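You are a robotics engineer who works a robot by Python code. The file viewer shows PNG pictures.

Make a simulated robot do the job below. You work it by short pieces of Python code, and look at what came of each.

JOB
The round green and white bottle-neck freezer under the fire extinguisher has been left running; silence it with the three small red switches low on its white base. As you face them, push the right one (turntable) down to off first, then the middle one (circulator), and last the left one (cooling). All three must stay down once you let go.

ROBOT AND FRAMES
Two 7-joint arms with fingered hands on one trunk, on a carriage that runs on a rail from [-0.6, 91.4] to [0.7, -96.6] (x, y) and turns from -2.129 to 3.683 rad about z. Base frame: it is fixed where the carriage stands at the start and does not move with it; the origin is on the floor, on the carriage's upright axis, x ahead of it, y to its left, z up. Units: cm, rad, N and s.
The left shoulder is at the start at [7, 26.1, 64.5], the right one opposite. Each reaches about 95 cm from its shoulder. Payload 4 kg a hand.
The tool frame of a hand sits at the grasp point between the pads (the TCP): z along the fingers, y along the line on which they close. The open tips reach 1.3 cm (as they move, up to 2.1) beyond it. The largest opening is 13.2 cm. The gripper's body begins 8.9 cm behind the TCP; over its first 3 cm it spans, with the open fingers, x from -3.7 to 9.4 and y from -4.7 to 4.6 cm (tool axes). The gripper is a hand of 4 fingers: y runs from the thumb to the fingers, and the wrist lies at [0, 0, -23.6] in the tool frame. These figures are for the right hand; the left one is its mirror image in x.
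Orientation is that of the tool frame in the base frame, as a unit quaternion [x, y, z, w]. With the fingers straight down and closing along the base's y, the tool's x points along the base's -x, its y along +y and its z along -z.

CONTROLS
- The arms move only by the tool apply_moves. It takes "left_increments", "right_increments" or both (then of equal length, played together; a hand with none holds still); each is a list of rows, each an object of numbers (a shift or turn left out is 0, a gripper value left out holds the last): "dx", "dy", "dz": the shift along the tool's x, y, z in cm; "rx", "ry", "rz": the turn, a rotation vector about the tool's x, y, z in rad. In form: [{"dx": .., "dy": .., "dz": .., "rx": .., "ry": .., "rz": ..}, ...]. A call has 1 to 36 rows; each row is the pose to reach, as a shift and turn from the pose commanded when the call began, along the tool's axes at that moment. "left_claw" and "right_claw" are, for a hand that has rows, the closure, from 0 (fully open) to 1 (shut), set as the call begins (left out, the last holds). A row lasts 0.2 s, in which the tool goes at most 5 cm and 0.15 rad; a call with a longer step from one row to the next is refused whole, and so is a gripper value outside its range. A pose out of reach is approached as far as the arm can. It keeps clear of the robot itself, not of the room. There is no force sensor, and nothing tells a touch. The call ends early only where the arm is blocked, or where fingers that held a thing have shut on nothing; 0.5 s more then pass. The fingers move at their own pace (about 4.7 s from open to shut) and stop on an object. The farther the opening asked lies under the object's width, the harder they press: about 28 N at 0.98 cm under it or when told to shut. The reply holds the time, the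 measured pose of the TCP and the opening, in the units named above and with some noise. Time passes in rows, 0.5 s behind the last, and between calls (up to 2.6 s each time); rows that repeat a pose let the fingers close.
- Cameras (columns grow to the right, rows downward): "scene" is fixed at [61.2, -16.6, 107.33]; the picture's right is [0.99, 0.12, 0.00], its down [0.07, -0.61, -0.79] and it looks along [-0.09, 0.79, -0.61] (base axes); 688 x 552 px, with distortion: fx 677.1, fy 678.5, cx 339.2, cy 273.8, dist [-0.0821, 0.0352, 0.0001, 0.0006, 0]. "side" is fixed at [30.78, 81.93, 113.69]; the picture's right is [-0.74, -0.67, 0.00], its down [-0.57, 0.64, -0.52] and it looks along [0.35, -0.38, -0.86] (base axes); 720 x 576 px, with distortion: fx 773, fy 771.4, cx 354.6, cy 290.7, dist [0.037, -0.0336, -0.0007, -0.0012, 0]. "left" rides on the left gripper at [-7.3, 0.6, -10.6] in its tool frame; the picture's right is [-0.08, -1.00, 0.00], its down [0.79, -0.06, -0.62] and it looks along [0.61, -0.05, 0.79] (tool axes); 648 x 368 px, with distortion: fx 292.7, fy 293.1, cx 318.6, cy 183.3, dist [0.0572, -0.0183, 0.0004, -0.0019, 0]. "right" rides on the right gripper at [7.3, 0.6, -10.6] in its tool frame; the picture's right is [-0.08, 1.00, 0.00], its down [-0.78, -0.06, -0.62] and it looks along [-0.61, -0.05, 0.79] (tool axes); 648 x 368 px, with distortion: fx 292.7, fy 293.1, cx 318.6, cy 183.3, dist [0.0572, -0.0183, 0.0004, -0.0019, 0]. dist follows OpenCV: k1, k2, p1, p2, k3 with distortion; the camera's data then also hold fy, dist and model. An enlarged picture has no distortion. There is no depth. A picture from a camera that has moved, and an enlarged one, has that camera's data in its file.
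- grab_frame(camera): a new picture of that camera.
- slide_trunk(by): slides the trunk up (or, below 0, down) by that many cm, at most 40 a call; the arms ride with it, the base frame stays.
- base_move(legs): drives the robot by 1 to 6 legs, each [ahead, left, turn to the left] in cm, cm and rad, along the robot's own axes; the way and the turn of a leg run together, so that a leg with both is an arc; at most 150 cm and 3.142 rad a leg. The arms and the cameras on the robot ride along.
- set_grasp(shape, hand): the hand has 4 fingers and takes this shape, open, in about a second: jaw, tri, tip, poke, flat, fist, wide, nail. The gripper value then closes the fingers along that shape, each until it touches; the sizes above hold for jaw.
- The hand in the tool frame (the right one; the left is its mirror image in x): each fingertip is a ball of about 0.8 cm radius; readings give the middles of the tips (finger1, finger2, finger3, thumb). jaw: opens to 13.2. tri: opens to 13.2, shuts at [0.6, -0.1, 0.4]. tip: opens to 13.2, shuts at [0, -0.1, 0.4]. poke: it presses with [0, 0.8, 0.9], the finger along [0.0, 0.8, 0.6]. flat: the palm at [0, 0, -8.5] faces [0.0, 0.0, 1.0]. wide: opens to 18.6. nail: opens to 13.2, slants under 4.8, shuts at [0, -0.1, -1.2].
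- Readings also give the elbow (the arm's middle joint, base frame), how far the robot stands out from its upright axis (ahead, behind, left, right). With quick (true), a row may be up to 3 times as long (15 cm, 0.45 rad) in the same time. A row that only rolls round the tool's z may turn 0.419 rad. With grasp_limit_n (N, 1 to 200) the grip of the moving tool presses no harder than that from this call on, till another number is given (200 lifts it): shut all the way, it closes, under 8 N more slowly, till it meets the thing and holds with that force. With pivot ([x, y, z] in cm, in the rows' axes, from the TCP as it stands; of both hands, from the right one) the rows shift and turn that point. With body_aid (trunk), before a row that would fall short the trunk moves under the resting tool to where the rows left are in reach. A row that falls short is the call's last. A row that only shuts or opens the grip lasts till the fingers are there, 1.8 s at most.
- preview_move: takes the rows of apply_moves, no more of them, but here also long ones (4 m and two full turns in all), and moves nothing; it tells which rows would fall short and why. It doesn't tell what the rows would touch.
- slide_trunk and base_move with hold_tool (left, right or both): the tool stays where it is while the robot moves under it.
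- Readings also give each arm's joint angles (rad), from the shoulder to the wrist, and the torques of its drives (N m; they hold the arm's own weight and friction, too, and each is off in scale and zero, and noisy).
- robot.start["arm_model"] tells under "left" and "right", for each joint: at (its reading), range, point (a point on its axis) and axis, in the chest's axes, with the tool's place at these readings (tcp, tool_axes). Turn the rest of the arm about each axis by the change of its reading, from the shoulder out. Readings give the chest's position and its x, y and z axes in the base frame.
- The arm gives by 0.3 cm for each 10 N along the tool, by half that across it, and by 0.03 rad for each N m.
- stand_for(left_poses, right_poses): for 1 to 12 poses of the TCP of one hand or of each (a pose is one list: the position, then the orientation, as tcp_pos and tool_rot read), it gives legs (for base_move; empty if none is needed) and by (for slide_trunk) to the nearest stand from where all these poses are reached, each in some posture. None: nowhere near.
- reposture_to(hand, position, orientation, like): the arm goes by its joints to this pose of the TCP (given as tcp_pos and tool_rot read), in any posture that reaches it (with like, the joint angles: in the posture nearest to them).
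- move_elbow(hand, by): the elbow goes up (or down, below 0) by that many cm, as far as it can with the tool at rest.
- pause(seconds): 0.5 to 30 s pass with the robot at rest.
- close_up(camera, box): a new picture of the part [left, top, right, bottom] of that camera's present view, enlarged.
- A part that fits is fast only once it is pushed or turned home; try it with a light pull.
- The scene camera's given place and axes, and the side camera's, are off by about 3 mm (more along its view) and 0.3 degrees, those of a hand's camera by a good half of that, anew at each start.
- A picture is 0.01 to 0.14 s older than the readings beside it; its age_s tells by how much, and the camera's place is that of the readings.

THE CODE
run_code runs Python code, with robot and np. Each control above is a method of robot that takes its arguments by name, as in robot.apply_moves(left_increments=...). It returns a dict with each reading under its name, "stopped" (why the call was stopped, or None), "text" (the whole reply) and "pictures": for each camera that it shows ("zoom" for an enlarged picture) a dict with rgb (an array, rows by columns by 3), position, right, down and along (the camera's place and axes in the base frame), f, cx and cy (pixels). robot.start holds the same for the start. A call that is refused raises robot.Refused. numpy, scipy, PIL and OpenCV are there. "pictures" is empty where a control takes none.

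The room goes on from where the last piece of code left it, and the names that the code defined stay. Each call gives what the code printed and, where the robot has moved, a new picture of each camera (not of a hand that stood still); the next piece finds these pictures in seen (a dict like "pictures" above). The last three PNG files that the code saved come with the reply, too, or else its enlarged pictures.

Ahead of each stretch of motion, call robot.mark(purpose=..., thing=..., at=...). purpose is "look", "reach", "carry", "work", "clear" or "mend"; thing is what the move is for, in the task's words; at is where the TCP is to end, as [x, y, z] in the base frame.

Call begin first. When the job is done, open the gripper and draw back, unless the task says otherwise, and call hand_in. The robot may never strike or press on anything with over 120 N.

Request:
begin()

```text
The code runs in /workdir/runs/start0.
t: 0.0
left_tcp_pos: [33.98, 49.79, 49.0]
left_tool_rot: [0.0, 1.0, 0.001, 0.0]
left_grip_width: 13.19
left_shape: jaw
left_fingertips: [[-2.29, 7.37, 0.48], [0.04, 7.41, 0.48], [2.32, 7.41, 0.49], [0.01, -7.7, 0.47]]
left_joint angles: [0.429, 2.032, -0.538, 2.049, -1.223, 1.33, -1.353]
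left_joint torques: [5.08, 12.24, 11.56, -3.57, 0.75, -0.06, -0.13]
left_elbow: [3.24, 60.22, 79.18]
right_tcp_pos: [58.79, 10.65, 44.92]
right_tool_rot: [-0.001, 1.0, 0.0, -0.001]
right_grip_width: 13.18
right_shape: jaw
right_fingertips: [[2.32, 7.43, 0.49], [0.02, 7.38, 0.51], [-2.29, 7.41, 0.5], [0.0, -7.56, 0.38]]
right_joint angles: [1.466, -0.096, -1.312, 1.333, 1.403, -1.805, -0.175]
right_joint torques: [25.48, -2.42, 6.12, 0.62, -0.83, -0.01, -0.1]
right_elbow: [44.15, -19.85, 61.36]
trunk travel left (down, up): [-12.2, 81.8]
robot x, y, heading: [-0.3, -0.16, 0.002]
stands out: [62.8, 21.8, 112.5, 117.7]
chest position: [-0.02, 0.06, 64.46]
chest axes: [[1.0, 0.0, 0.0], [0.0, 1.0, 0.0], [0.0, 0.0, 1.0]]
at 0 s; pictures: scene, right, left, side
```

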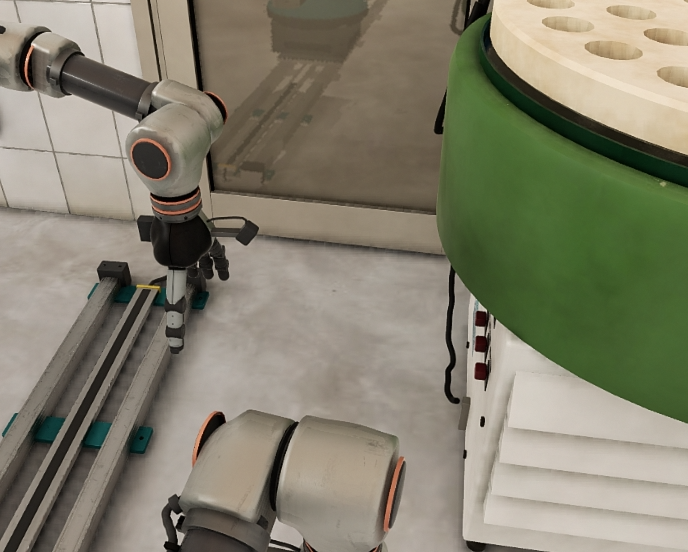

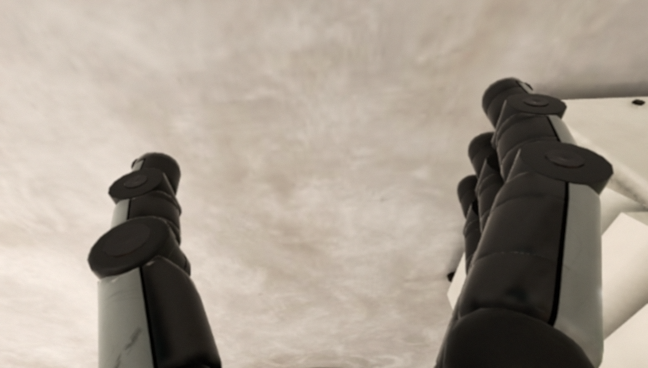

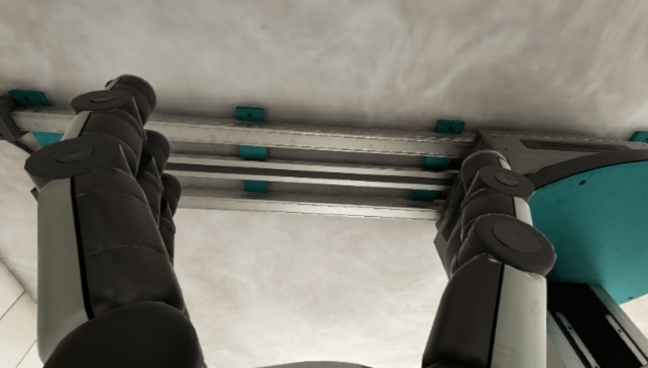

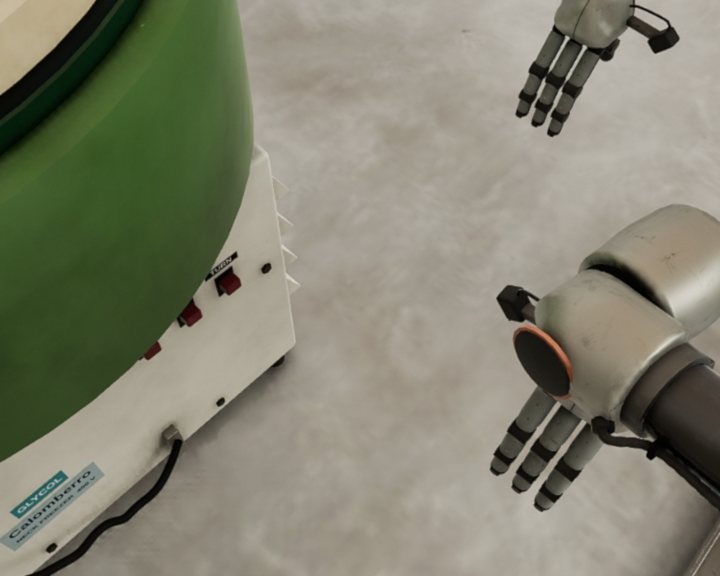

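```python
from PIL import Image
print(robot.start.keys())
for k,v in robot.start['pictures'].items():
    print(k,{a:b for a,b in v.items() if a!='rgb'})
z1=robot.close_up(camera='scene',box=[440,285,540,405])
z2=robot.close_up(camera='side',box=[130,235,280,375])
for i,z in enumerate([z1,z2]):
    p=z['pictures']['zoom']
    print({a:b for a,b in p.items() if a!='rgb'},p['rgb'].shape)
    Image.fromarray(p['rgb']).save(f'z{i}.png')
print(robot.start['arm_model'])
```

```text
dict_keys(['stopped', 'text', 't', 'left_tcp_pos', 'left_tool_rot', 'left_grip_width', 'left_shape', 'left_fingertips', 'left_joint angles', 'left_joint torques', 'left_elbow', 'right_tcp_pos', 'right_tool_rot', 'right_grip_width', 'right_shape', 'right_fingertips', 'right_joint angles', 'right_joint torques', 'right_elbow', 'trunk travel left (down, up)', 'robot x, y, heading', 'stands out', 'chest position', 'chest axes', 'pictures', 'arm_model'])
scene {'position': array([ 61.2 , -16.6 , 107.33]), 'right': array([0.9933, 0.1157, 0.    ]), 'down': array([ 0.0705, -0.6055, -0.7927]), 'along': array([-0.0917,  0.7874, -0.6096]), 'f': 677.1, 'cx': 339.2, 'cy': 273.8, 'fy': 678.5, 'dist': array([-0.0821,  0.0352,  0.0001,  0.0006,  0.    ]), 'model': 'radial', 'age_s': 0.104}
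right {'position': array([51.43, 11.28, 55.5 ]), 'right': array([ 7.68e-02,  9.97e-01, -4.00e-04]), 'down': array([ 0.785 , -0.0603,  0.6165]), 'along': array([ 0.6147, -0.0478, -0.7873]), 'f': 292.7, 'cx': 318.6, 'cy': 183.3, 'fy': 293.1, 'dist': array([ 0.0572, -0.0183,  0.0004, -0.0019,  0.    ]), 'model': 'radial', 'age_s': 0.091}
left {'position': array([41.34, 50.24, 59.58]), 'right': array([ 0.0788, -0.9969, -0.0014]), 'down': array([-0.7855, -0.063 ,  0.6155]), 'along': array([-0.6137, -0.0474, -0.788 ]), 'f': 292.7, 'cx': 318.6, 'cy': 183.3, 'fy': 293.1, 'dist': array([ 0.0572, -0.0183,  0.0004, -0.0019,  0.    ]), 'model': 'radial', 'age_s': 0.087}
side {'position': array([ 30.78,  81.93, 113.69]), 'right': array([-0.7429, -0.6694,  0.    ]), 'down': array([-0.5732,  0.6362, -0.5164]), 'along': array([ 0.3457, -0.3837, -0.8563]), 'f': 773.0, 'cx': 354.6, 'cy': 290.7, 'fy': 771.4, 'dist': array([ 0.037 , -0.0336, -0.0007, -0.0012,  0.    ]), 'model': 'radial', 'age_s': 0.104}
{'position': array([ 61.2 , -16.6 , 107.33]), 'right': array([0.9933, 0.1157, 0.    ]), 'down': array([ 0.0705, -0.6055, -0.7927]), 'along': array([-0.0917,  0.7874, -0.6096]), 'f': 3066.9, 'cx': -343.7, 'cy': -51.0, 'age_s': 0.091} (548, 688, 3)
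{'position': array([ 30.78,  81.93, 113.69]), 'right': array([-0.7429, -0.6694,  0.    ]), 'down': array([-0.5732,  0.6362, -0.5164]), 'along': array([ 0.3457, -0.3837, -0.8563]), 'f': 3189.9, 'cx': 975.2, 'cy': 230.0, 'age_s': 0.088} (579, 720, 3)
{'left': {'at': [0.43005, 2.03174, -0.53739, 2.04849, -1.22278, 1.33029, -1.35263], 'range': [[-1.15192, 2.96706], [-0.40143, 2.56563], [-2.56563, 2.56563], [0.03491, 2.51327], [-2.86234, 2.86234], [-2.00713, 2.00713], [-3.00197, 3.00197]], 'point': [[7.0, 18.79, 0.0], [7.0, 26.1, 0.0], [4.93, 36.11, 4.52], [3.14, 60.19, 14.88], [14.05, 60.79, 13.4], [33.96, 49.76, 8.06], [33.96, 49.76, 2.56]], 'axis': [[0.0, -1.0, 0.0], [0.9089, 0.0, 0.4169], [0.1854, -0.8956, -0.4043], [-0.1445, 0.3821, -0.9128], [-0.9484, 0.2096, 0.2378], [0.216, 0.9764, 0.0009], [-0.0006, -0.0008, 1.0]], 'slides': [False, False, False, False, False, False, False], 'tcp': [33.97, 49.78, -15.58], 'tool_axes': [[-1.0, -0.0004, -0.0006], [-0.0004, 1.0, 0.0008], [0.0006, 0.0008, -1.0]]}, 'right': {'at': [1.46625, -0.09564, -1.31319, 1.33378, 1.40272, -1.8045, -0.17471], 'range': [[-1.15192, 2.96706], [-0.40143, 2.56563], [-2.56563, 2.56563], [0.03491, 2.51327], [-2.86234, 2.86234], [-2.00713, 2.00713], [-3.00197, 3.00197]], 'point': [[7.0, -18.79, 0.0], [7.0, -26.1, 0.0], [18.07, -25.03, -1.16], [43.68, -19.53, -3.04], [48.53, -9.81, -1.11], [58.7, 10.59, 4.09], [58.7, 10.59, -1.41]], 'axis': [[0.0, -1.0, 0.0], [-0.1043, 0.0, -0.9945], [0.99, 0.0956, -0.1038], [0.1251, -0.2536, 0.9592], [0.1689, 0.9581, 0.2313], [0.9848, -0.1736, 0.0001], [0.0001, -0.0003, -1.0]], 'slides': [False, False, False, False, False, False, False], 'tcp': [58.7, 10.58, -19.55], 'tool_axes': [[-1.0, -0.0002, -0.0001], [-0.0002, 1.0, -0.0003], [0.0001, -0.0003, -1.0]]}}
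at 3 s; pictures: z0.png, z1.png
```

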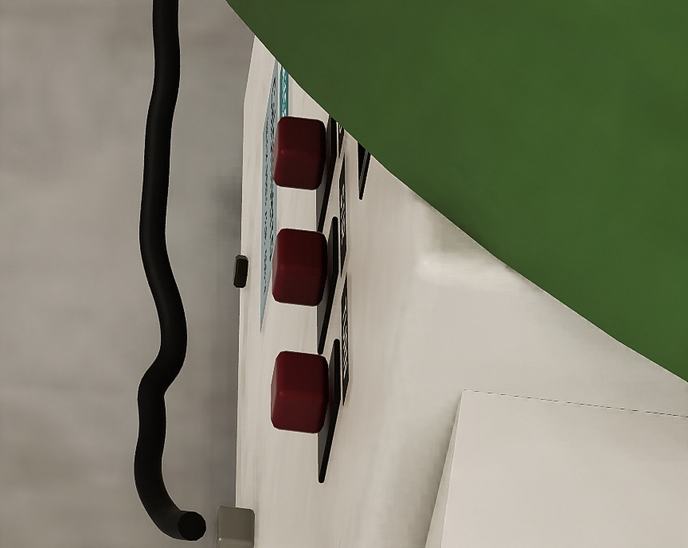

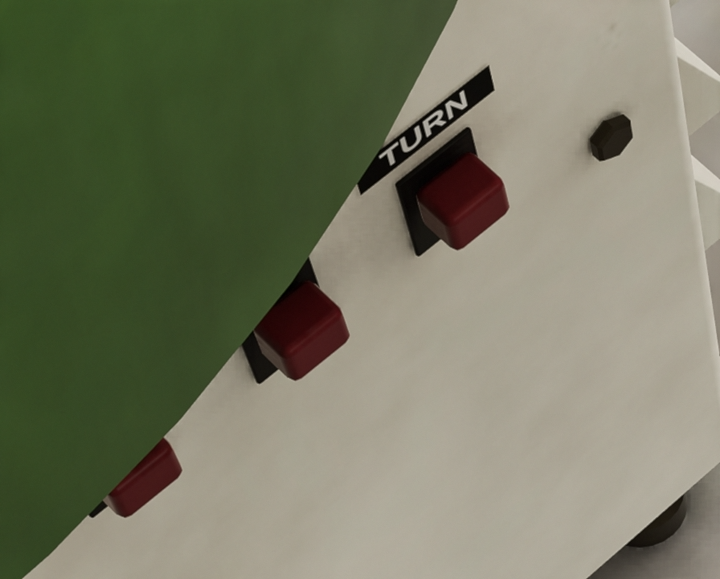

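```python
import cv2
def ray(p,u,v):
    if 'dist' in p:
        K=np.array([[p['f'],0,p['cx']],[0,p.get('fy',p['f']),p['cy']],[0,0,1]])
        x,y=cv2.undistortPoints(np.array([[[u,v]]],float),K,np.array(p['dist']))[0,0]
    else:
        x=(u-p['cx'])/p['f'];y=(v-p['cy'])/p['f']
    d=np.array(p['along'])+x*np.array(p['right'])+y*np.array(p['down'])
    return np.array(p['position'],float),d/np.linalg.norm(d)
def tri(*rs):
    A=np.zeros((3,3));b=np.zeros(3)
    for o,d in rs:
        M=np.eye(3)-np.outer(d,d);A+=M;b+=M@o
    X=np.linalg.solve(A,b)
    return X,[float(np.linalg.norm(np.cross(X-o,d))) for o,d in rs]
def proj(p,X):
    d=np.array(X,float)-p['position']
    x,y,z=d@p['right'],d@p['down'],d@p['along']
    x/=z;y/=z
    if 'dist' in p:
        k1,k2,p1,p2,k3=p['dist'];r2=x*x+y*y;s=1+k1*r2+k2*r2*r2
        x,y=x*s+2*p1*x*y+p2*(r2+2*x*x),y*s+p1*(r2+2*y*y)+2*p2*x*y
    return np.array([p['cx']+p['f']*x,p['cy']+p.get('fy',p['f'])*y])
A=z1['pictures']['zoom'];B=z2['pictures']['zoom']
for a,b in [((301,391),(463,202)),((300,266),(303,331)),((300,153),(137,468))]:
    print(tri(ray(A,*a),ray(B,*b)))
z3=robot.close_up(camera='scene',box=[455,330,515,400])
z4=robot.close_up(camera='side',box=[190,245,270,315])
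for i,z in enumerate([z3,z4]):
    p=z['pictures']['zoom']
    print({a:b for a,b in p.items() if a!='rgb'},p['rgb'].shape)
    im=(255*(p['rgb']/255.)**0.6).astype(np.uint8)
    Image.fromarray(im).save(f'z{i}.png')
```

```text
(array([74.04863356, 55.88059434, 35.00125221]), [0.13871529456728054, 0.13871529456726905])
(array([74.29763787, 61.84754643, 34.99239304]), [0.12616036377869816, 0.12616036377869705])
(array([74.55236357, 67.80214611, 34.91100422]), [0.07491199859202509, 0.07491199859201922])
{'position': array([ 61.2 , -16.6 , 107.33]), 'right': array([0.9933, 0.1157, 0.    ]), 'down': array([ 0.0705, -0.6055, -0.7927]), 'along': array([-0.0917,  0.7874, -0.6096]), 'f': 5249.8, 'cx': -792.7, 'cy': -436.2, 'age_s': 0.091} (548, 688, 3)
{'position': array([ 30.78,  81.93, 113.69]), 'right': array([-0.7429, -0.6694,  0.    ]), 'down': array([-0.5732,  0.6362, -0.5164]), 'along': array([ 0.3457, -0.3837, -0.8563]), 'f': 6383.4, 'cx': 1386.9, 'cy': 377.8, 'age_s': 0.088} (579, 720, 3)
at 5 s; pictures: z0.png, z1.png
```

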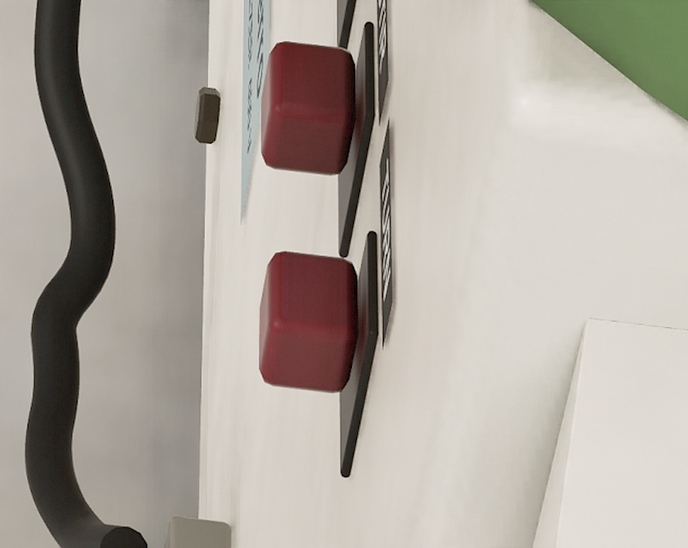

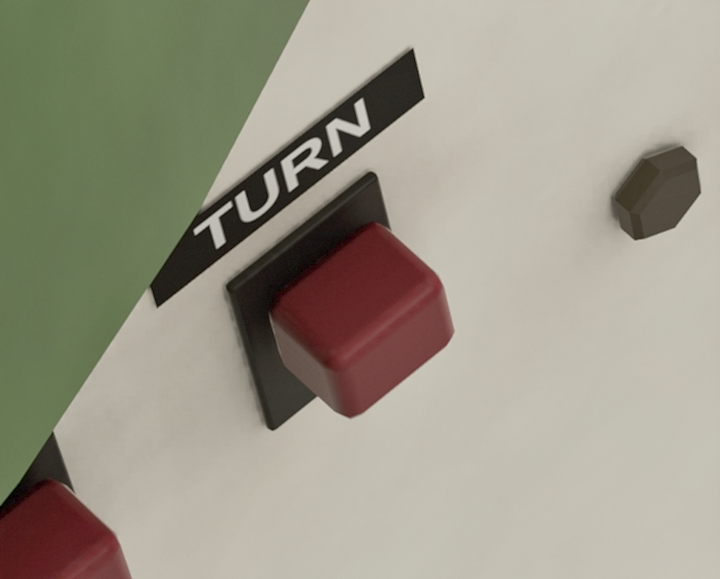

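```python
np.set_printoptions(precision=2,suppress=True)
C=z3['pictures']['zoom'];D=z4['pictures']['zoom']
for n,a,b in [('top front -y',(275,325),(438,277)),('top front +y',(275,253),(337,365)),('top back -y',(352,325),(378,222)),('top back +y',(353,258),(272,305)),('bot front -y',(262,383),(454,335)),
  ('plate top +y',(373,232),(227,287)),('plate top -y',(373,335),(374,172)),('label top -y',(395,310),(413,47)),('label bot -y',(384,346),(424,97))]:
    print(n,tri(ray(C,*a),ray(D,*b)))
def onplane(r,p0,n):
    o,d=r;n=np.array(n,float);return o+d*((np.array(p0)-o)@n)/(d@n)
n=np.array([1,-0.042,0])
p0,_=tri(ray(C,373,232),ray(D,227,287))
print('plate bot +y',onplane(ray(D,270,430),p0,n))
S=robot.start['pictures']
for k in ['scene','side']:
    im=Image.fromarray(S[k]['rgb']);im=im.resize((im.width*2,im.height*2),Image.LANCZOS);im.save(k+'.png')
```

```text
top front -y (array([73.28, 54.89, 35.82]), [0.19135394216267682, 0.19135394216267998])
top front +y (array([73.34, 56.86, 35.76]), [0.16010198055872898, 0.16010198055870462])
top back -y (array([74.62, 54.88, 35.95]), [0.11174819709083124, 0.11174819709086112])
top back +y (array([74.78, 56.82, 35.81]), [0.12806783076614134, 0.12806783076614178])
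bot front -y (array([73.23, 54.88, 34.26]), [0.19690842928550825, 0.19690842928550956])
plate top +y (array([75.17, 57.17, 36.24]), [0.18694274254232013, 0.18694274254230409])
plate top -y (array([75.02, 54.43, 36.25]), [0.19877354471622802, 0.1987735447162219])
label top -y (array([75.09, 53.25, 38.11]), [0.19372937917041813, 0.19372937917045588])
label bot -y (array([75.01, 53.35, 37.04]), [0.15781993934789046, 0.1578199393478762])
plate bot +y [75.17 57.29 32.58]
at 5 s; pictures: scene.png, side.png
```

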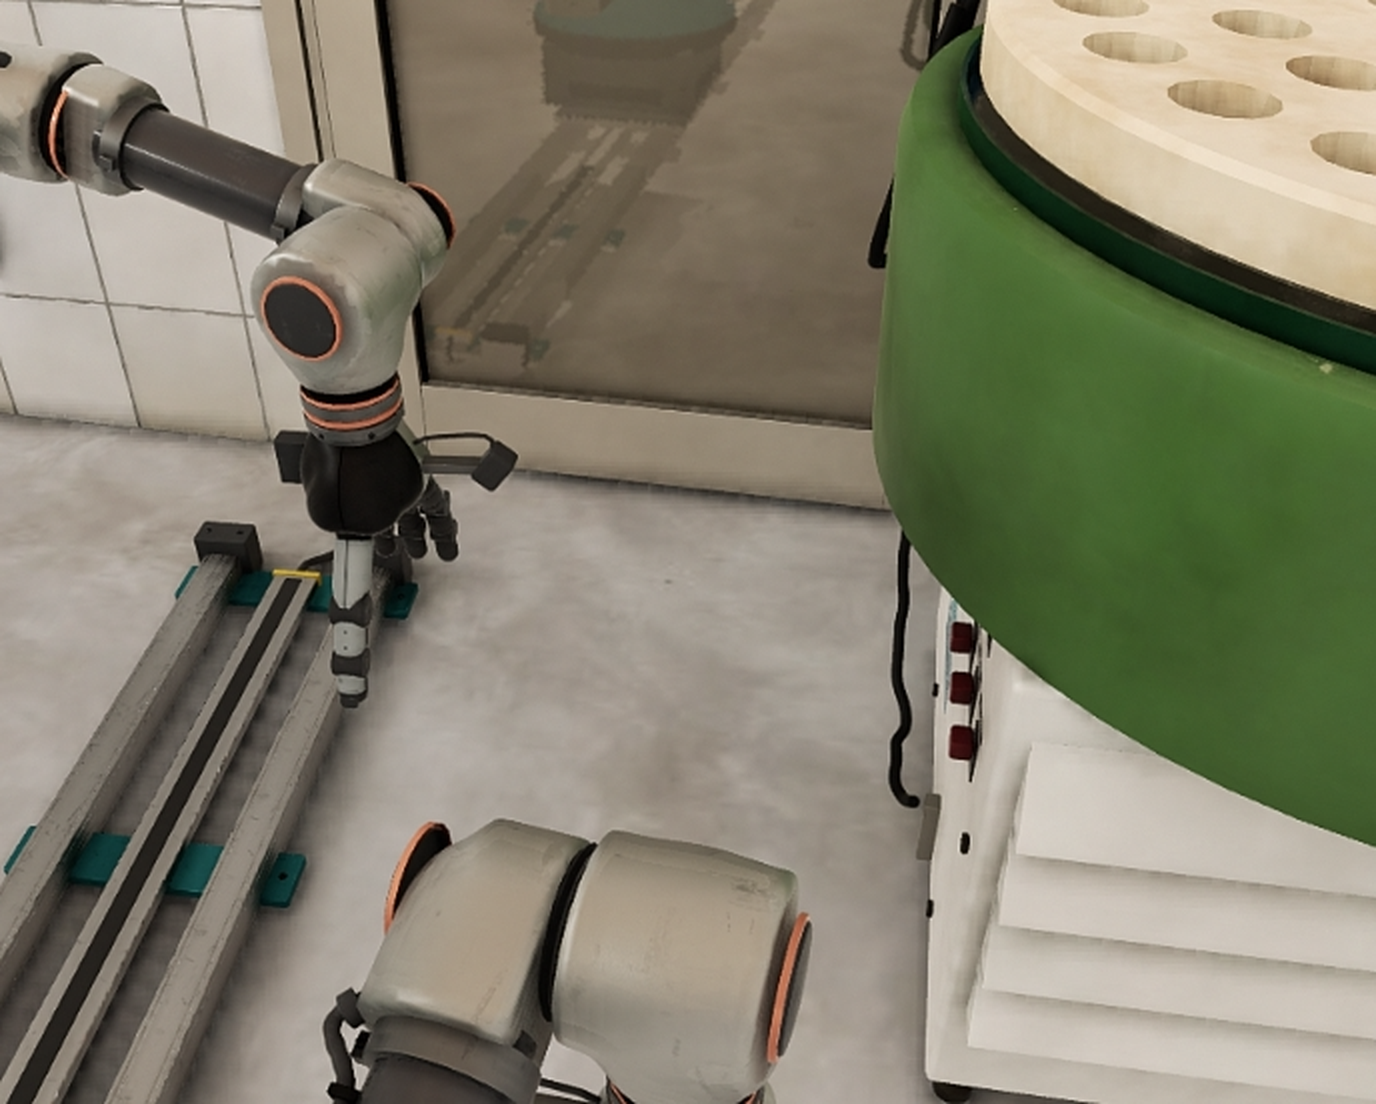

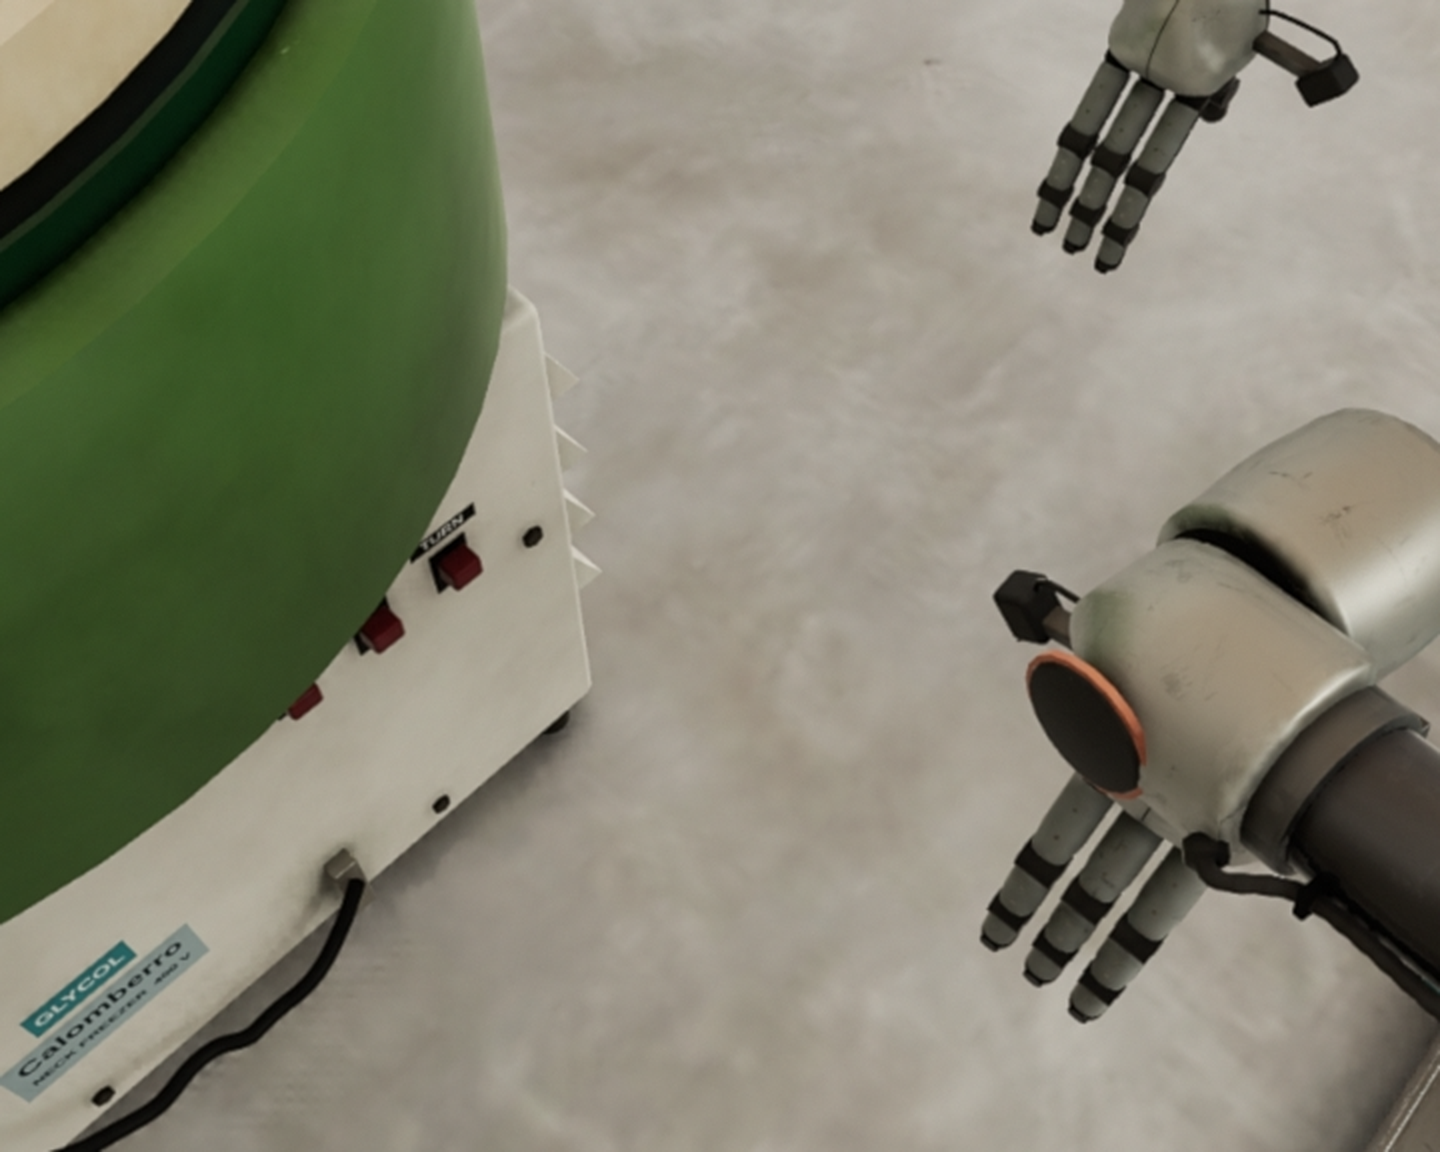

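```python
from scipy.optimize import least_squares
from scipy.spatial.transform import Rotation as Rot
rs=[ray(S['scene'],u/2,v/2) for u,v in [(885,490),(910,545),(950,595),(1000,645),(1100,718),(1200,775),(1372,846)]]+[ray(S['side'],u/2,v/2) for u,v in [(503,320),(480,410),(430,525),(360,625),(280,712),(150,825),(0,922)]]
def res(q):
    return [np.linalg.norm(onplane(r,[0,0,q[2]],[0,0,1])[:2]-q[:2])-q[3] for r in rs]
f=least_squares(res,[110,70,50,42]);print(f.x,f.fun)
drum=f.x
robot.mark(purpose='reach',thing='right red switch (turntable)',at=[73.5,55.9,38])
r=robot.set_grasp(shape='poke',hand='left');print(r['text'])
z5=robot.close_up(camera='scene',box=[110,190,280,370])
z6=robot.close_up(camera='side',box=[460,270,660,530])
l=robot.grab_frame(camera='left')
Image.fromarray(z5['pictures']['zoom']['rgb']).save('a.png');Image.fromarray(z6['pictures']['zoom']['rgb']).save('b.png');Image.fromarray(l['pictures']['left']['rgb']).save('c.png')
```

```text
[107.84  74.9   49.33  41.44] [ 0.19  0.28  0.09  0.06 -0.11 -0.06  0.07 -0.   -0.12 -0.04 -0.14 -0.21
 -0.07  0.07]
t: 7.0
left_tcp_pos: [33.98, 49.79, 49.01]
left_tool_rot: [0.0, 1.0, 0.001, 0.0]
left_grip_width: 0.0
left_shape: poke
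left_fingertips: [[-2.35, 0.91, -2.99], [-0.04, 1.18, -2.85], [2.28, 0.89, -2.88], [-0.03, 0.02, 0.31]]
left_joint angles: [0.429, 2.032, -0.538, 2.049, -1.223, 1.33, -1.353]
left_joint torques: [4.97, 12.53, 11.44, -3.62, 0.72, -0.09, -0.12]
left_elbow: [3.24, 60.22, 79.18]
right_tcp_pos: [58.79, 10.65, 44.91]
right_tool_rot: [-0.001, 1.0, 0.0, -0.001]
right_grip_width: 13.18
right_shape: jaw
right_fingertips: [[2.32, 7.43, 0.49], [0.02, 7.38, 0.51], [-2.29, 7.41, 0.5], [0.0, -7.56, 0.38]]
right_joint angles: [1.466, -0.096, -1.312, 1.333, 1.403, -1.805, -0.175]
right_joint torques: [25.97, -2.23, 6.17, 0.66, -0.92, -0.11, -0.09]
right_elbow: [44.15, -19.85, 61.36]
trunk travel left (down, up): [-12.2, 81.8]
robot x, y, heading: [-0.3, -0.16, 0.002]
stands out: [62.8, 21.8, 112.5, 117.7]
chest position: [-0.02, 0.06, 64.46]
chest axes: [[1.0, 0.0, 0.0], [0.0, 1.0, 0.0], [0.0, 0.0, 1.0]]
at 9 s; pictures: scene, left, side, a.png, b.png, c.png
```

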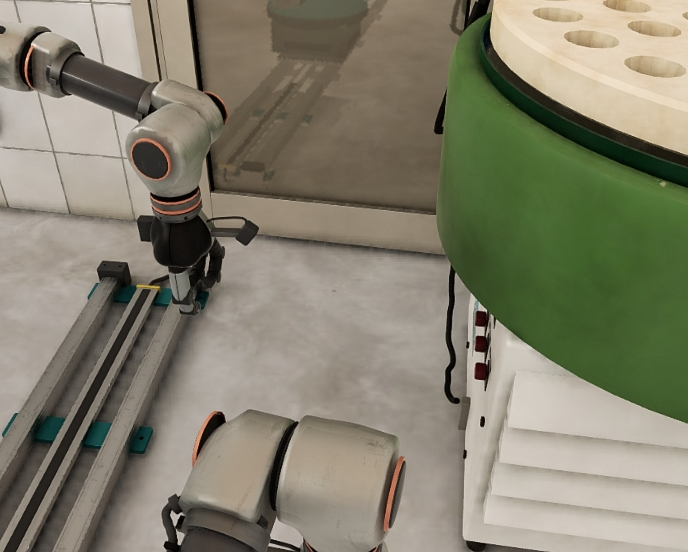

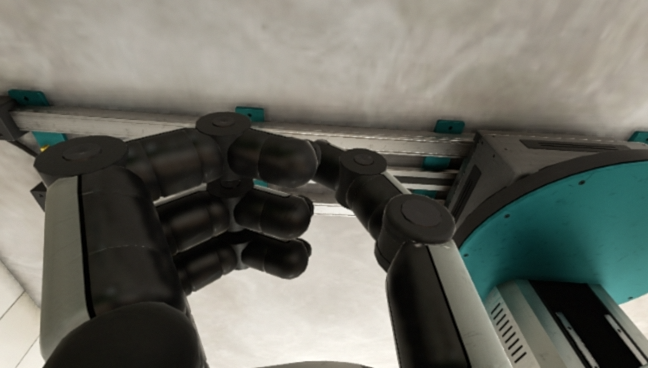

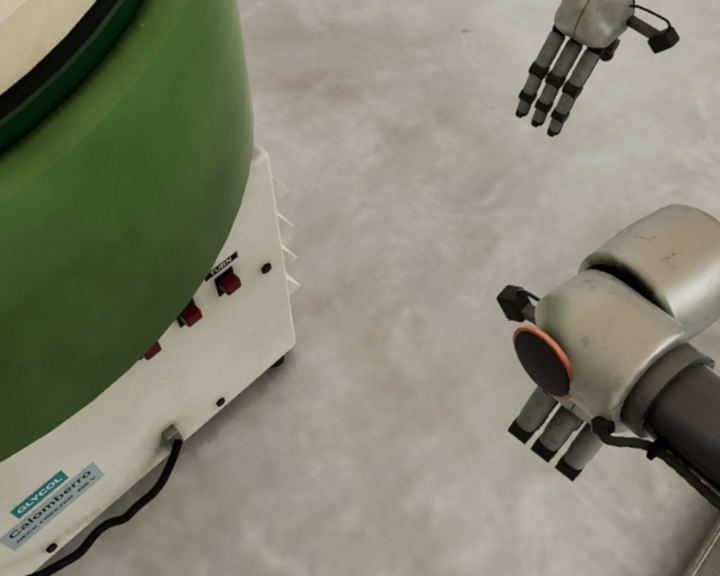

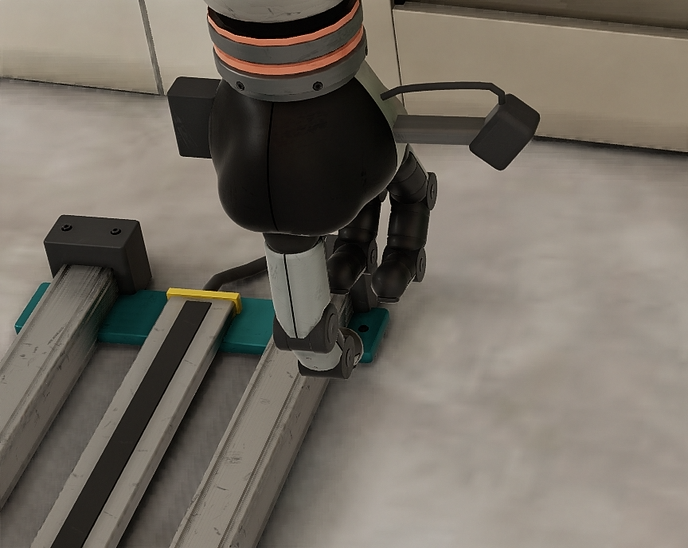

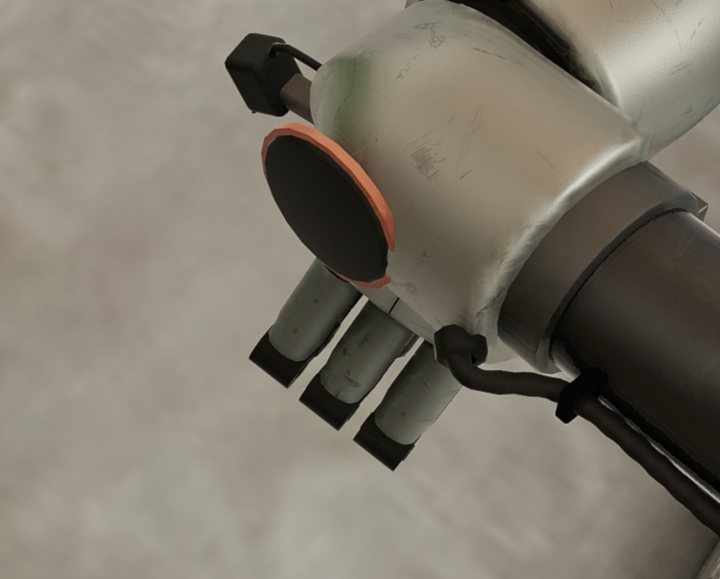

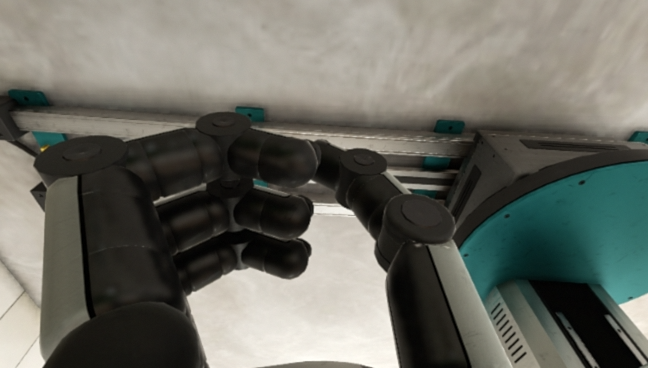

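```python
from scipy.spatial.transform import Slerp
yaw=-0.042
def ori(pitch,yaw=yaw):
    z=np.array([np.cos(pitch)*np.cos(yaw),np.cos(pitch)*np.sin(yaw),-np.sin(pitch)])
    x=np.array([np.sin(yaw),-np.cos(yaw),0]);y=np.cross(z,x)
    return Rot.from_matrix(np.c_[x,y,z])
cur=[np.array(r['left_tcp_pos']),Rot.from_quat(r['left_tool_rot'])]
def rows_of(poses):
    out=[]
    for p,R in poses:
        d=cur[1].inv().apply(p-cur[0]);w=(cur[1].inv()*R).as_rotvec()
        out.append(dict(zip(['dx','dy','dz','rx','ry','rz'],map(float,list(d)+list(w)))))
    return out
Rw=ori(np.radians(15));tip=np.array([0,0,0.31])
def tcp_for(t,R=Rw): return np.array(t,float)-R.apply(tip)
P1=tcp_for([72.0,55.97,38.3])
print((cur[1].inv()*Rw).magnitude())
N=22
sl=Slerp([0,1],Rot.concatenate([cur[1],Rw]))
def ease(t,a=0.2):
    t=min(max(t,0),1);v=1/(1-a)
    return v*t*t/(2*a) if t<a else (1-v*(1-t)**2/(2*a) if t>1-a else v*(t-a/2))
ctrl=np.array([52,55,38.3])
path=[]
for i in range(1,N+1):
    s=ease(i/N,0.25);q=ease(i/19,0.18)
    path.append(((1-s)**2*cur[0]+2*s*(1-s)*ctrl+s*s*P1,sl(q)))
for p,R in path: print(p,p+R.apply([-9.4,0.6,-10]),p+R.apply([0,0,-23.6]))
ext=[(tcp_for([73.7,55.9,35]),Rw),(tcp_for([74,61.9,35]),Rw),(tcp_for([74.3,67.8,38]),Rw),(tcp_for([74.3,67.8,34.5]),Rw)]
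print(robot.preview_move(left_increments=rows_of(path+ext))['text'])
print('base top',onplane(ray(S['side'],268,155),p0,n))
```

```text
1.9232160253697765
[34.18 49.85 48.89] [43.48 50.64 58.97] [33.96 50.03 72.49]
[34.78 50.02 48.54] [43.75 51.43 58.85] [33.88 50.86 72.11]
[35.77 50.3  47.97] [44.14 52.74 58.59] [33.7  52.19 71.41]
[37.17 50.68 47.21] [44.63 54.46 58.11] [33.46 53.84 70.3 ]
[38.98 51.15 46.26] [45.37 56.23 57.31] [33.5  55.44 68.82]
[41.14 51.68 45.21] [46.36 57.97 56.25] [33.87 56.92 67.04]
[43.37 52.19 44.21] [47.33 59.59 55.09] [34.27 58.17 65.15]
[45.62 52.68 43.29] [48.24 61.06 53.85] [34.7  59.18 63.17]
[47.87 53.13 42.44] [49.11 62.36 52.55] [35.18 59.94 61.14]
[50.14 53.55 41.68] [49.96 63.47 51.18] [35.73 60.44 59.06]
[52.42 53.94 41.  ] [50.82 64.4  49.77] [36.39 60.68 56.96]
[54.71 54.3  40.39] [51.7  65.12 48.31] [37.18 60.66 54.85]
[57.02 54.63 39.87] [52.63 65.63 46.83] [38.11 60.39 52.77]
[59.33 54.93 39.42] [53.63 65.94 45.33] [39.22 59.87 50.72]
[61.66 55.2  39.05] [54.71 66.04 43.84] [40.51 59.13 48.75]
[64.01 55.43 38.77] [55.94 65.94 42.39] [42.03 58.2  46.91]
[66.31 55.63 38.56] [57.46 65.78 41.3 ] [43.84 57.43 45.56]
[68.24 55.78 38.45] [58.97 65.67 40.64] [45.54 56.95 44.78]
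[69.75 55.87 38.4 ] [60.34 65.68 40.41] [46.98 56.83 44.51]
[70.83 55.94 38.38] [61.42 65.74 40.39] [48.06 56.89 44.49]
[71.48 55.97 38.38] [62.07 65.78 40.39] [48.71 56.93 44.49]
[71.7  55.98 38.38] [62.29 65.79 40.39] [48.93 56.94 44.49]
left hand would fall short: row 14, 15, 16, 17, 18, 19, 20, 21, 22, 23, 24, 25, 26 (row 14: the arm can't take that pose from this posture; short by 0.7 cm and 0.035 rad; another posture of the arm reaches the last pose; with body_aid the robot looks for a place from which the rows are in reach)
left fingertips at the last pose, as now bent (base frame): [[70.6, 70.2, 34.2], [70.5, 67.9, 34.2], [70.4, 65.6, 34.2], [74.3, 67.8, 34.4]]
base top [74.74 47.   50.1 ]
at 11 s; pictures: scene, side
```

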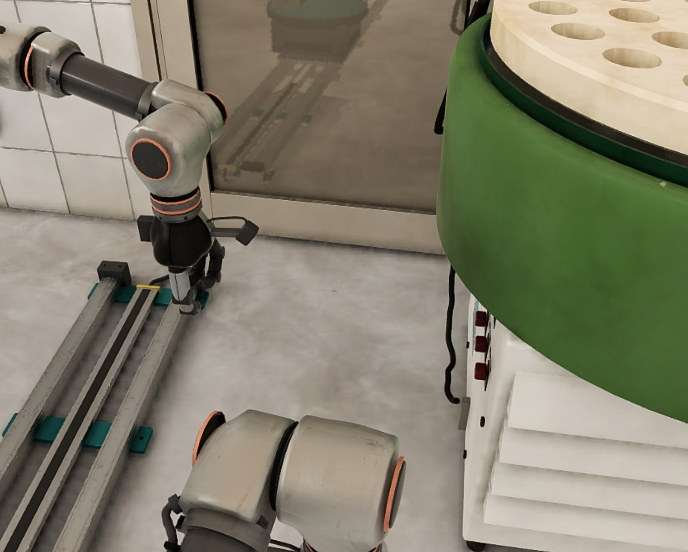

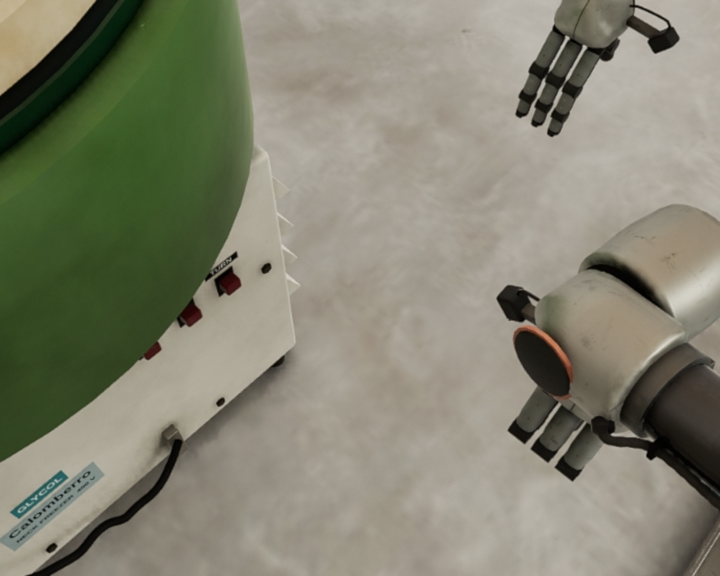

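```python
M=robot.start['arm_model']['left'];q0=np.array(M['at']);rng=np.array(M['range'])
chest=np.array(r['chest position'])
def fk(q,pts=False):
    R=np.eye(3);t=np.zeros(3);P=[]
    for i in range(7):
        p=np.array(M['point'][i]);P.append(R@p+t+chest)
        Ri=Rot.from_rotvec(np.array(M['axis'][i])*(q[i]-q0[i])).as_matrix()
        t=R@(p-Ri@p)+t;R=R@Ri
    out=(R@np.array(M['tcp'])+t+chest,Rot.from_matrix(R@np.array(M['tool_axes']).T))
    return out+(np.array(P),) if pts else out
def ik(p,R,qs,w=0.3):
    def e(q):
        a,b=fk(q);return np.r_[a-p,30*(b.inv()*R).as_rotvec(),w*(q-qs)]
    f=least_squares(e,np.clip(qs,rng[:,0]+.021,rng[:,1]-.021),bounds=(rng[:,0]+.02,rng[:,1]-.02))
    return f.x,np.linalg.norm(f.fun[:6])
q=q0.copy()
for p,R in path+ext:
    q,e=ik(p,R,q);print(q,round(e,2),fk(q,1)[2][3])
print(rng.T)
rs_=np.random.default_rng(0)
for k in range(14):
    q,e=ik(P1,Rw,rs_.uniform(rng[:,0],rng[:,1]),0.02)
    if e<.1: print(q,fk(q,1)[2][3])
```

```text
[ 0.44  2.03 -0.54  2.04 -1.22  1.32 -1.35] 0.0 [ 3.06 60.29 79.23]
[ 0.46  2.02 -0.58  2.03 -1.21  1.29 -1.34] 0.0 [ 2.75 60.42 78.85]
[ 0.5   2.02 -0.65  2.01 -1.18  1.22 -1.33] 0.0 [ 2.26 60.59 78.28]
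[ 0.55  2.01 -0.74  1.99 -1.15  1.13 -1.32] 0.0 [ 1.74 60.8  77.54]
[ 0.58  1.99 -0.81  1.96 -1.12  1.03 -1.3 ] 0.0 [ 1.63 61.15 76.54]
[ 0.6   1.96 -0.88  1.92 -1.08  0.93 -1.29] 0.0 [ 1.94 61.6  75.27]
[ 0.63  1.92 -0.94  1.88 -1.04  0.83 -1.28] 0.0 [ 2.38 62.03 73.96]
[ 0.65  1.88 -1.01  1.85 -0.99  0.73 -1.27] 0.0 [ 2.9  62.42 72.63]
[ 0.67  1.85 -1.07  1.82 -0.93  0.62 -1.28] 0.0 [ 3.52 62.77 71.25]
[ 0.7   1.8  -1.13  1.8  -0.86  0.51 -1.29] 0.0 [ 4.23 63.07 69.8 ]
[ 0.73  1.76 -1.21  1.78 -0.76  0.39 -1.33] 0.0 [ 5.05 63.31 68.27]
[ 0.8   1.71 -1.31  1.77 -0.63  0.27 -1.4 ] 0.01 [ 5.94 63.48 66.61]
[ 0.97  1.66 -1.51  1.78 -0.37  0.14 -1.6 ] 0.02 [ 6.86 63.55 64.77]
[ 2.02  1.64 -2.55  1.82 -0.02  0.   -1.92] 0.17 [ 7.37 63.46 61.77]
[ 2.15  1.48 -2.55  1.66 -2.46 -0.01  0.75] 1.51 [12.55 63.13 64.99]
[ 1.83  1.45 -2.3   1.55 -1.98 -0.12  0.34] 0.04 [13.93 62.9  64.18]
[ 1.7   1.39 -2.28  1.48 -1.57 -0.27  0.04] 0.02 [16.38 62.34 63.67]
[ 1.66  1.33 -2.27  1.43 -1.44 -0.34 -0.01] 0.0 [18.4  61.75 63.39]
[ 1.64  1.28 -2.27  1.38 -1.42 -0.36  0.01] 0.0 [19.89 61.24 63.3 ]
[ 1.63  1.25 -2.27  1.34 -1.44 -0.35  0.05] 0.0 [20.94 60.83 63.33]
[ 1.63  1.24 -2.27  1.32 -1.46 -0.35  0.08] 0.0 [21.57 60.57 63.35]
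[ 1.63  1.23 -2.27  1.31 -1.46 -0.35  0.09] 0.0 [21.78 60.49 63.36]
[ 1.55  1.14 -2.28  1.19 -1.48 -0.41  0.18] 0.0 [24.81 58.94 62.04]
[ 1.63  1.08 -2.44  1.   -1.75 -0.48  0.58] 0.01 [26.43 58.07 63.17]
[ 1.7   1.05 -2.55  0.83 -1.99 -0.53  0.93] 0.01 [27.35 57.52 64.5 ]
[ 1.56  1.01 -2.49  0.74 -1.93 -0.59  0.91] 0.0 [28.49 56.63 61.75]
[[-1.15 -0.4  -2.57  0.03 -2.86 -2.01 -3.  ]
 [ 2.97  2.57  2.57  2.51  2.86  2.01  3.  ]]
[ 0.37  1.12 -0.63  1.38 -0.7  -0.05 -1.24] [15.79 58.92 48.71]
[ 1.02 -0.12  1.6   1.46 -2.84  1.4  -1.68] [38.7  24.89 44.69]
[ 1.02 -0.12  1.6   1.46 -2.84  1.4  -1.68] [38.7  24.89 44.69]
[ 0.25  0.58  0.13  1.66  0.73 -0.67  2.98] [17.57 46.84 35.15]
[ 0.28  0.58  0.31  1.32 -1.94  0.65 -0.77] [18.19 47.52 35.89]
[ 0.32  0.48  0.44  1.33 -2.03  0.75 -0.84] [19.75 44.43 34.43]
[ 0.35  1.11 -0.61  1.42 -0.47 -0.08 -1.49] [15.6  58.72 48.21]
[ 1.65  0.06  2.42  1.58  2.84  1.39 -2.41] [44.14 30.3  65.06]
[ 0.37  1.12 -0.57  1.33 -1.11  0.03 -0.85] [15.95 58.91 48.81]
[ 0.24  0.82  0.02  1.31 -1.74  0.42 -0.64] [16.12 53.33 40.44]
at 11 s; pictures: none, as the robot has not moved
```

```python
def mk(pitch,yw,ctrl,N=22):
    R=ori(np.radians(pitch),np.radians(yw));P1=tcp_for([72.0,55.9,38.3],R)
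    sl=Slerp([0,1],Rot.concatenate([cur[1],R]));path=[]
    for i in range(1,N+1):
        s=ease(i/N,0.25);q=ease(i/(N-3),0.18)
        path.append(((1-s)**2*cur[0]+2*s*(1-s)*np.array(ctrl)+s*s*P1,sl(q)))
    ext=[(tcp_for(t,R),R) for t in ([73.7,55.9,35],[74,61.9,35],[74.3,67.8,38],[74.3,67.8,34.5])]
    return path,ext,R
for pitch,yw,c in [(15,10,[52,52,38.3]),(15,16,[52,51,38.3])]:
    path,ext,R=mk(pitch,yw,c);q=q0.copy();print(pitch,yw)
    for i,(p,R) in enumerate(path+ext):
        q,e=ik(p,R,q)
        if i>8: print(q,round(e,2),fk(q,1)[2][3])
    print(robot.preview_move(left_increments=rows_of(path+ext))['text'])
```

```text
15 10
[ 0.6   1.83 -1.03  1.89 -1.14  0.38 -0.91] 0.0 [ 4.31 62.84 71.23]
[ 0.56  1.79 -1.02  1.87 -1.19  0.26 -0.8 ] 0.0 [ 5.46 63.12 69.95]
[ 0.49  1.74 -0.95  1.83 -1.34  0.17 -0.56] 0.01 [ 6.85 63.33 68.59]
[ 0.58  1.66 -0.96  1.8  -1.79  0.18 -0.06] 0.03 [ 7.99 63.5  66.21]
[ 0.66  1.6  -0.96  1.81 -2.31  0.25  0.52] 0.03 [ 9.4  63.48 64.27]
[ 0.63  1.53 -0.89  1.84 -2.7   0.35  0.96] 0.01 [10.96 63.28 62.31]
[ 0.31  1.41 -0.52  1.81 -2.84  0.43  1.08] 0.02 [11.86 62.71 58.23]
[ 0.21  1.26 -0.31  1.75 -2.84  0.47  0.98] 0.01 [12.48 61.29 52.88]
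[ 0.23  1.15 -0.26  1.69 -2.84  0.49  0.9 ] 0.0 [13.56 59.85 49.61]
[ 0.29  1.11 -0.29  1.64 -2.84  0.48  0.87] 0.0 [14.79 59.18 48.74]
[ 0.34  1.1  -0.33  1.59 -2.82  0.46  0.84] 0.0 [15.76 58.87 48.6 ]
[ 0.37  1.09 -0.35  1.56 -2.81  0.46  0.82] 0.0 [16.34 58.68 48.55]
[ 0.38  1.09 -0.36  1.56 -2.8   0.45  0.81] 0.0 [16.54 58.62 48.54]
[ 0.42  1.01 -0.4   1.44 -2.84  0.39  0.79] 0.0 [18.13 57.08 46.63]
[ 0.57  1.11 -0.62  1.26 -2.69  0.2   0.77] 0.01 [18.98 58.69 50.45]
[ 1.03  1.22 -1.23  1.09 -2.56  0.04  0.92] 0.03 [20.9  60.11 57.25]
[ 0.9   1.16 -1.1   1.02 -2.59 -0.01  0.88] 0.01 [21.44 59.24 54.72]
every row is in reach
left fingertips at the last pose, as now bent (base frame): [[70.2, 69.4, 34.2], [70.6, 67.1, 34.2], [71.0, 64.9, 34.2], [74.3, 67.8, 34.4]]
15 16
[ 0.53  1.85 -0.95  1.93 -1.35  0.36 -0.66] 0.0 [ 4.65 62.71 71.99]
[ 0.52  1.79 -0.92  1.9  -1.56  0.29 -0.37] 0.01 [ 5.82 63.08 70.31]
[ 0.61  1.72 -0.94  1.89 -1.9   0.3   0.03] 0.01 [ 6.86 63.4  67.87]
[ 0.69  1.65 -0.98  1.9  -2.27  0.35  0.45] 0.01 [ 8.19 63.51 65.74]
[ 0.71  1.58 -0.97  1.91 -2.6   0.43  0.84] 0.01 [ 9.83 63.44 63.85]
[ 0.68  1.5  -0.94  1.91 -2.83  0.52  1.12] 0.01 [11.6  63.17 61.73]
[ 0.12  1.28 -0.23  1.86 -2.84  0.6   0.96] 0.03 [11.31 61.7  53.67]
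[ 0.1   1.05 -0.05  1.79 -2.84  0.64  0.76] 0.01 [11.93 58.37 46.11]
[ 0.14  0.88  0.04  1.72 -2.84  0.64  0.59] 0.01 [13.35 54.99 41.51]
[ 0.19  0.83  0.05  1.67 -2.84  0.63  0.53] 0.0 [14.76 53.65 40.33]
[ 0.23  0.82  0.02  1.62 -2.84  0.62  0.52] 0.0 [15.77 53.49 40.5 ]
[ 0.25  0.82  0.01  1.6  -2.83  0.61  0.51] 0.0 [16.37 53.39 40.62]
[ 0.26  0.82  0.    1.59 -2.83  0.61  0.51] 0.0 [16.58 53.36 40.66]
[ 0.29  0.74 -0.    1.47 -2.84  0.52  0.43] 0.0 [17.95 51.18 38.93]
[ 0.35  0.87 -0.12  1.29 -2.66  0.37  0.39] 0.0 [18.28 54.51 42.85]
[ 0.51  1.05 -0.39  1.11 -2.34  0.23  0.29] 0.01 [19.19 57.83 48.76]
[ 0.52  1.02 -0.45  1.04 -2.33  0.15  0.29] 0.0 [19.75 57.16 47.89]
every row is in reach
left fingertips at the last pose, as now bent (base frame): [[70.0, 69.0, 34.2], [70.7, 66.7, 34.2], [71.3, 64.5, 34.2], [74.3, 67.8, 34.4]]
at 14 s; pictures: scene, side
```

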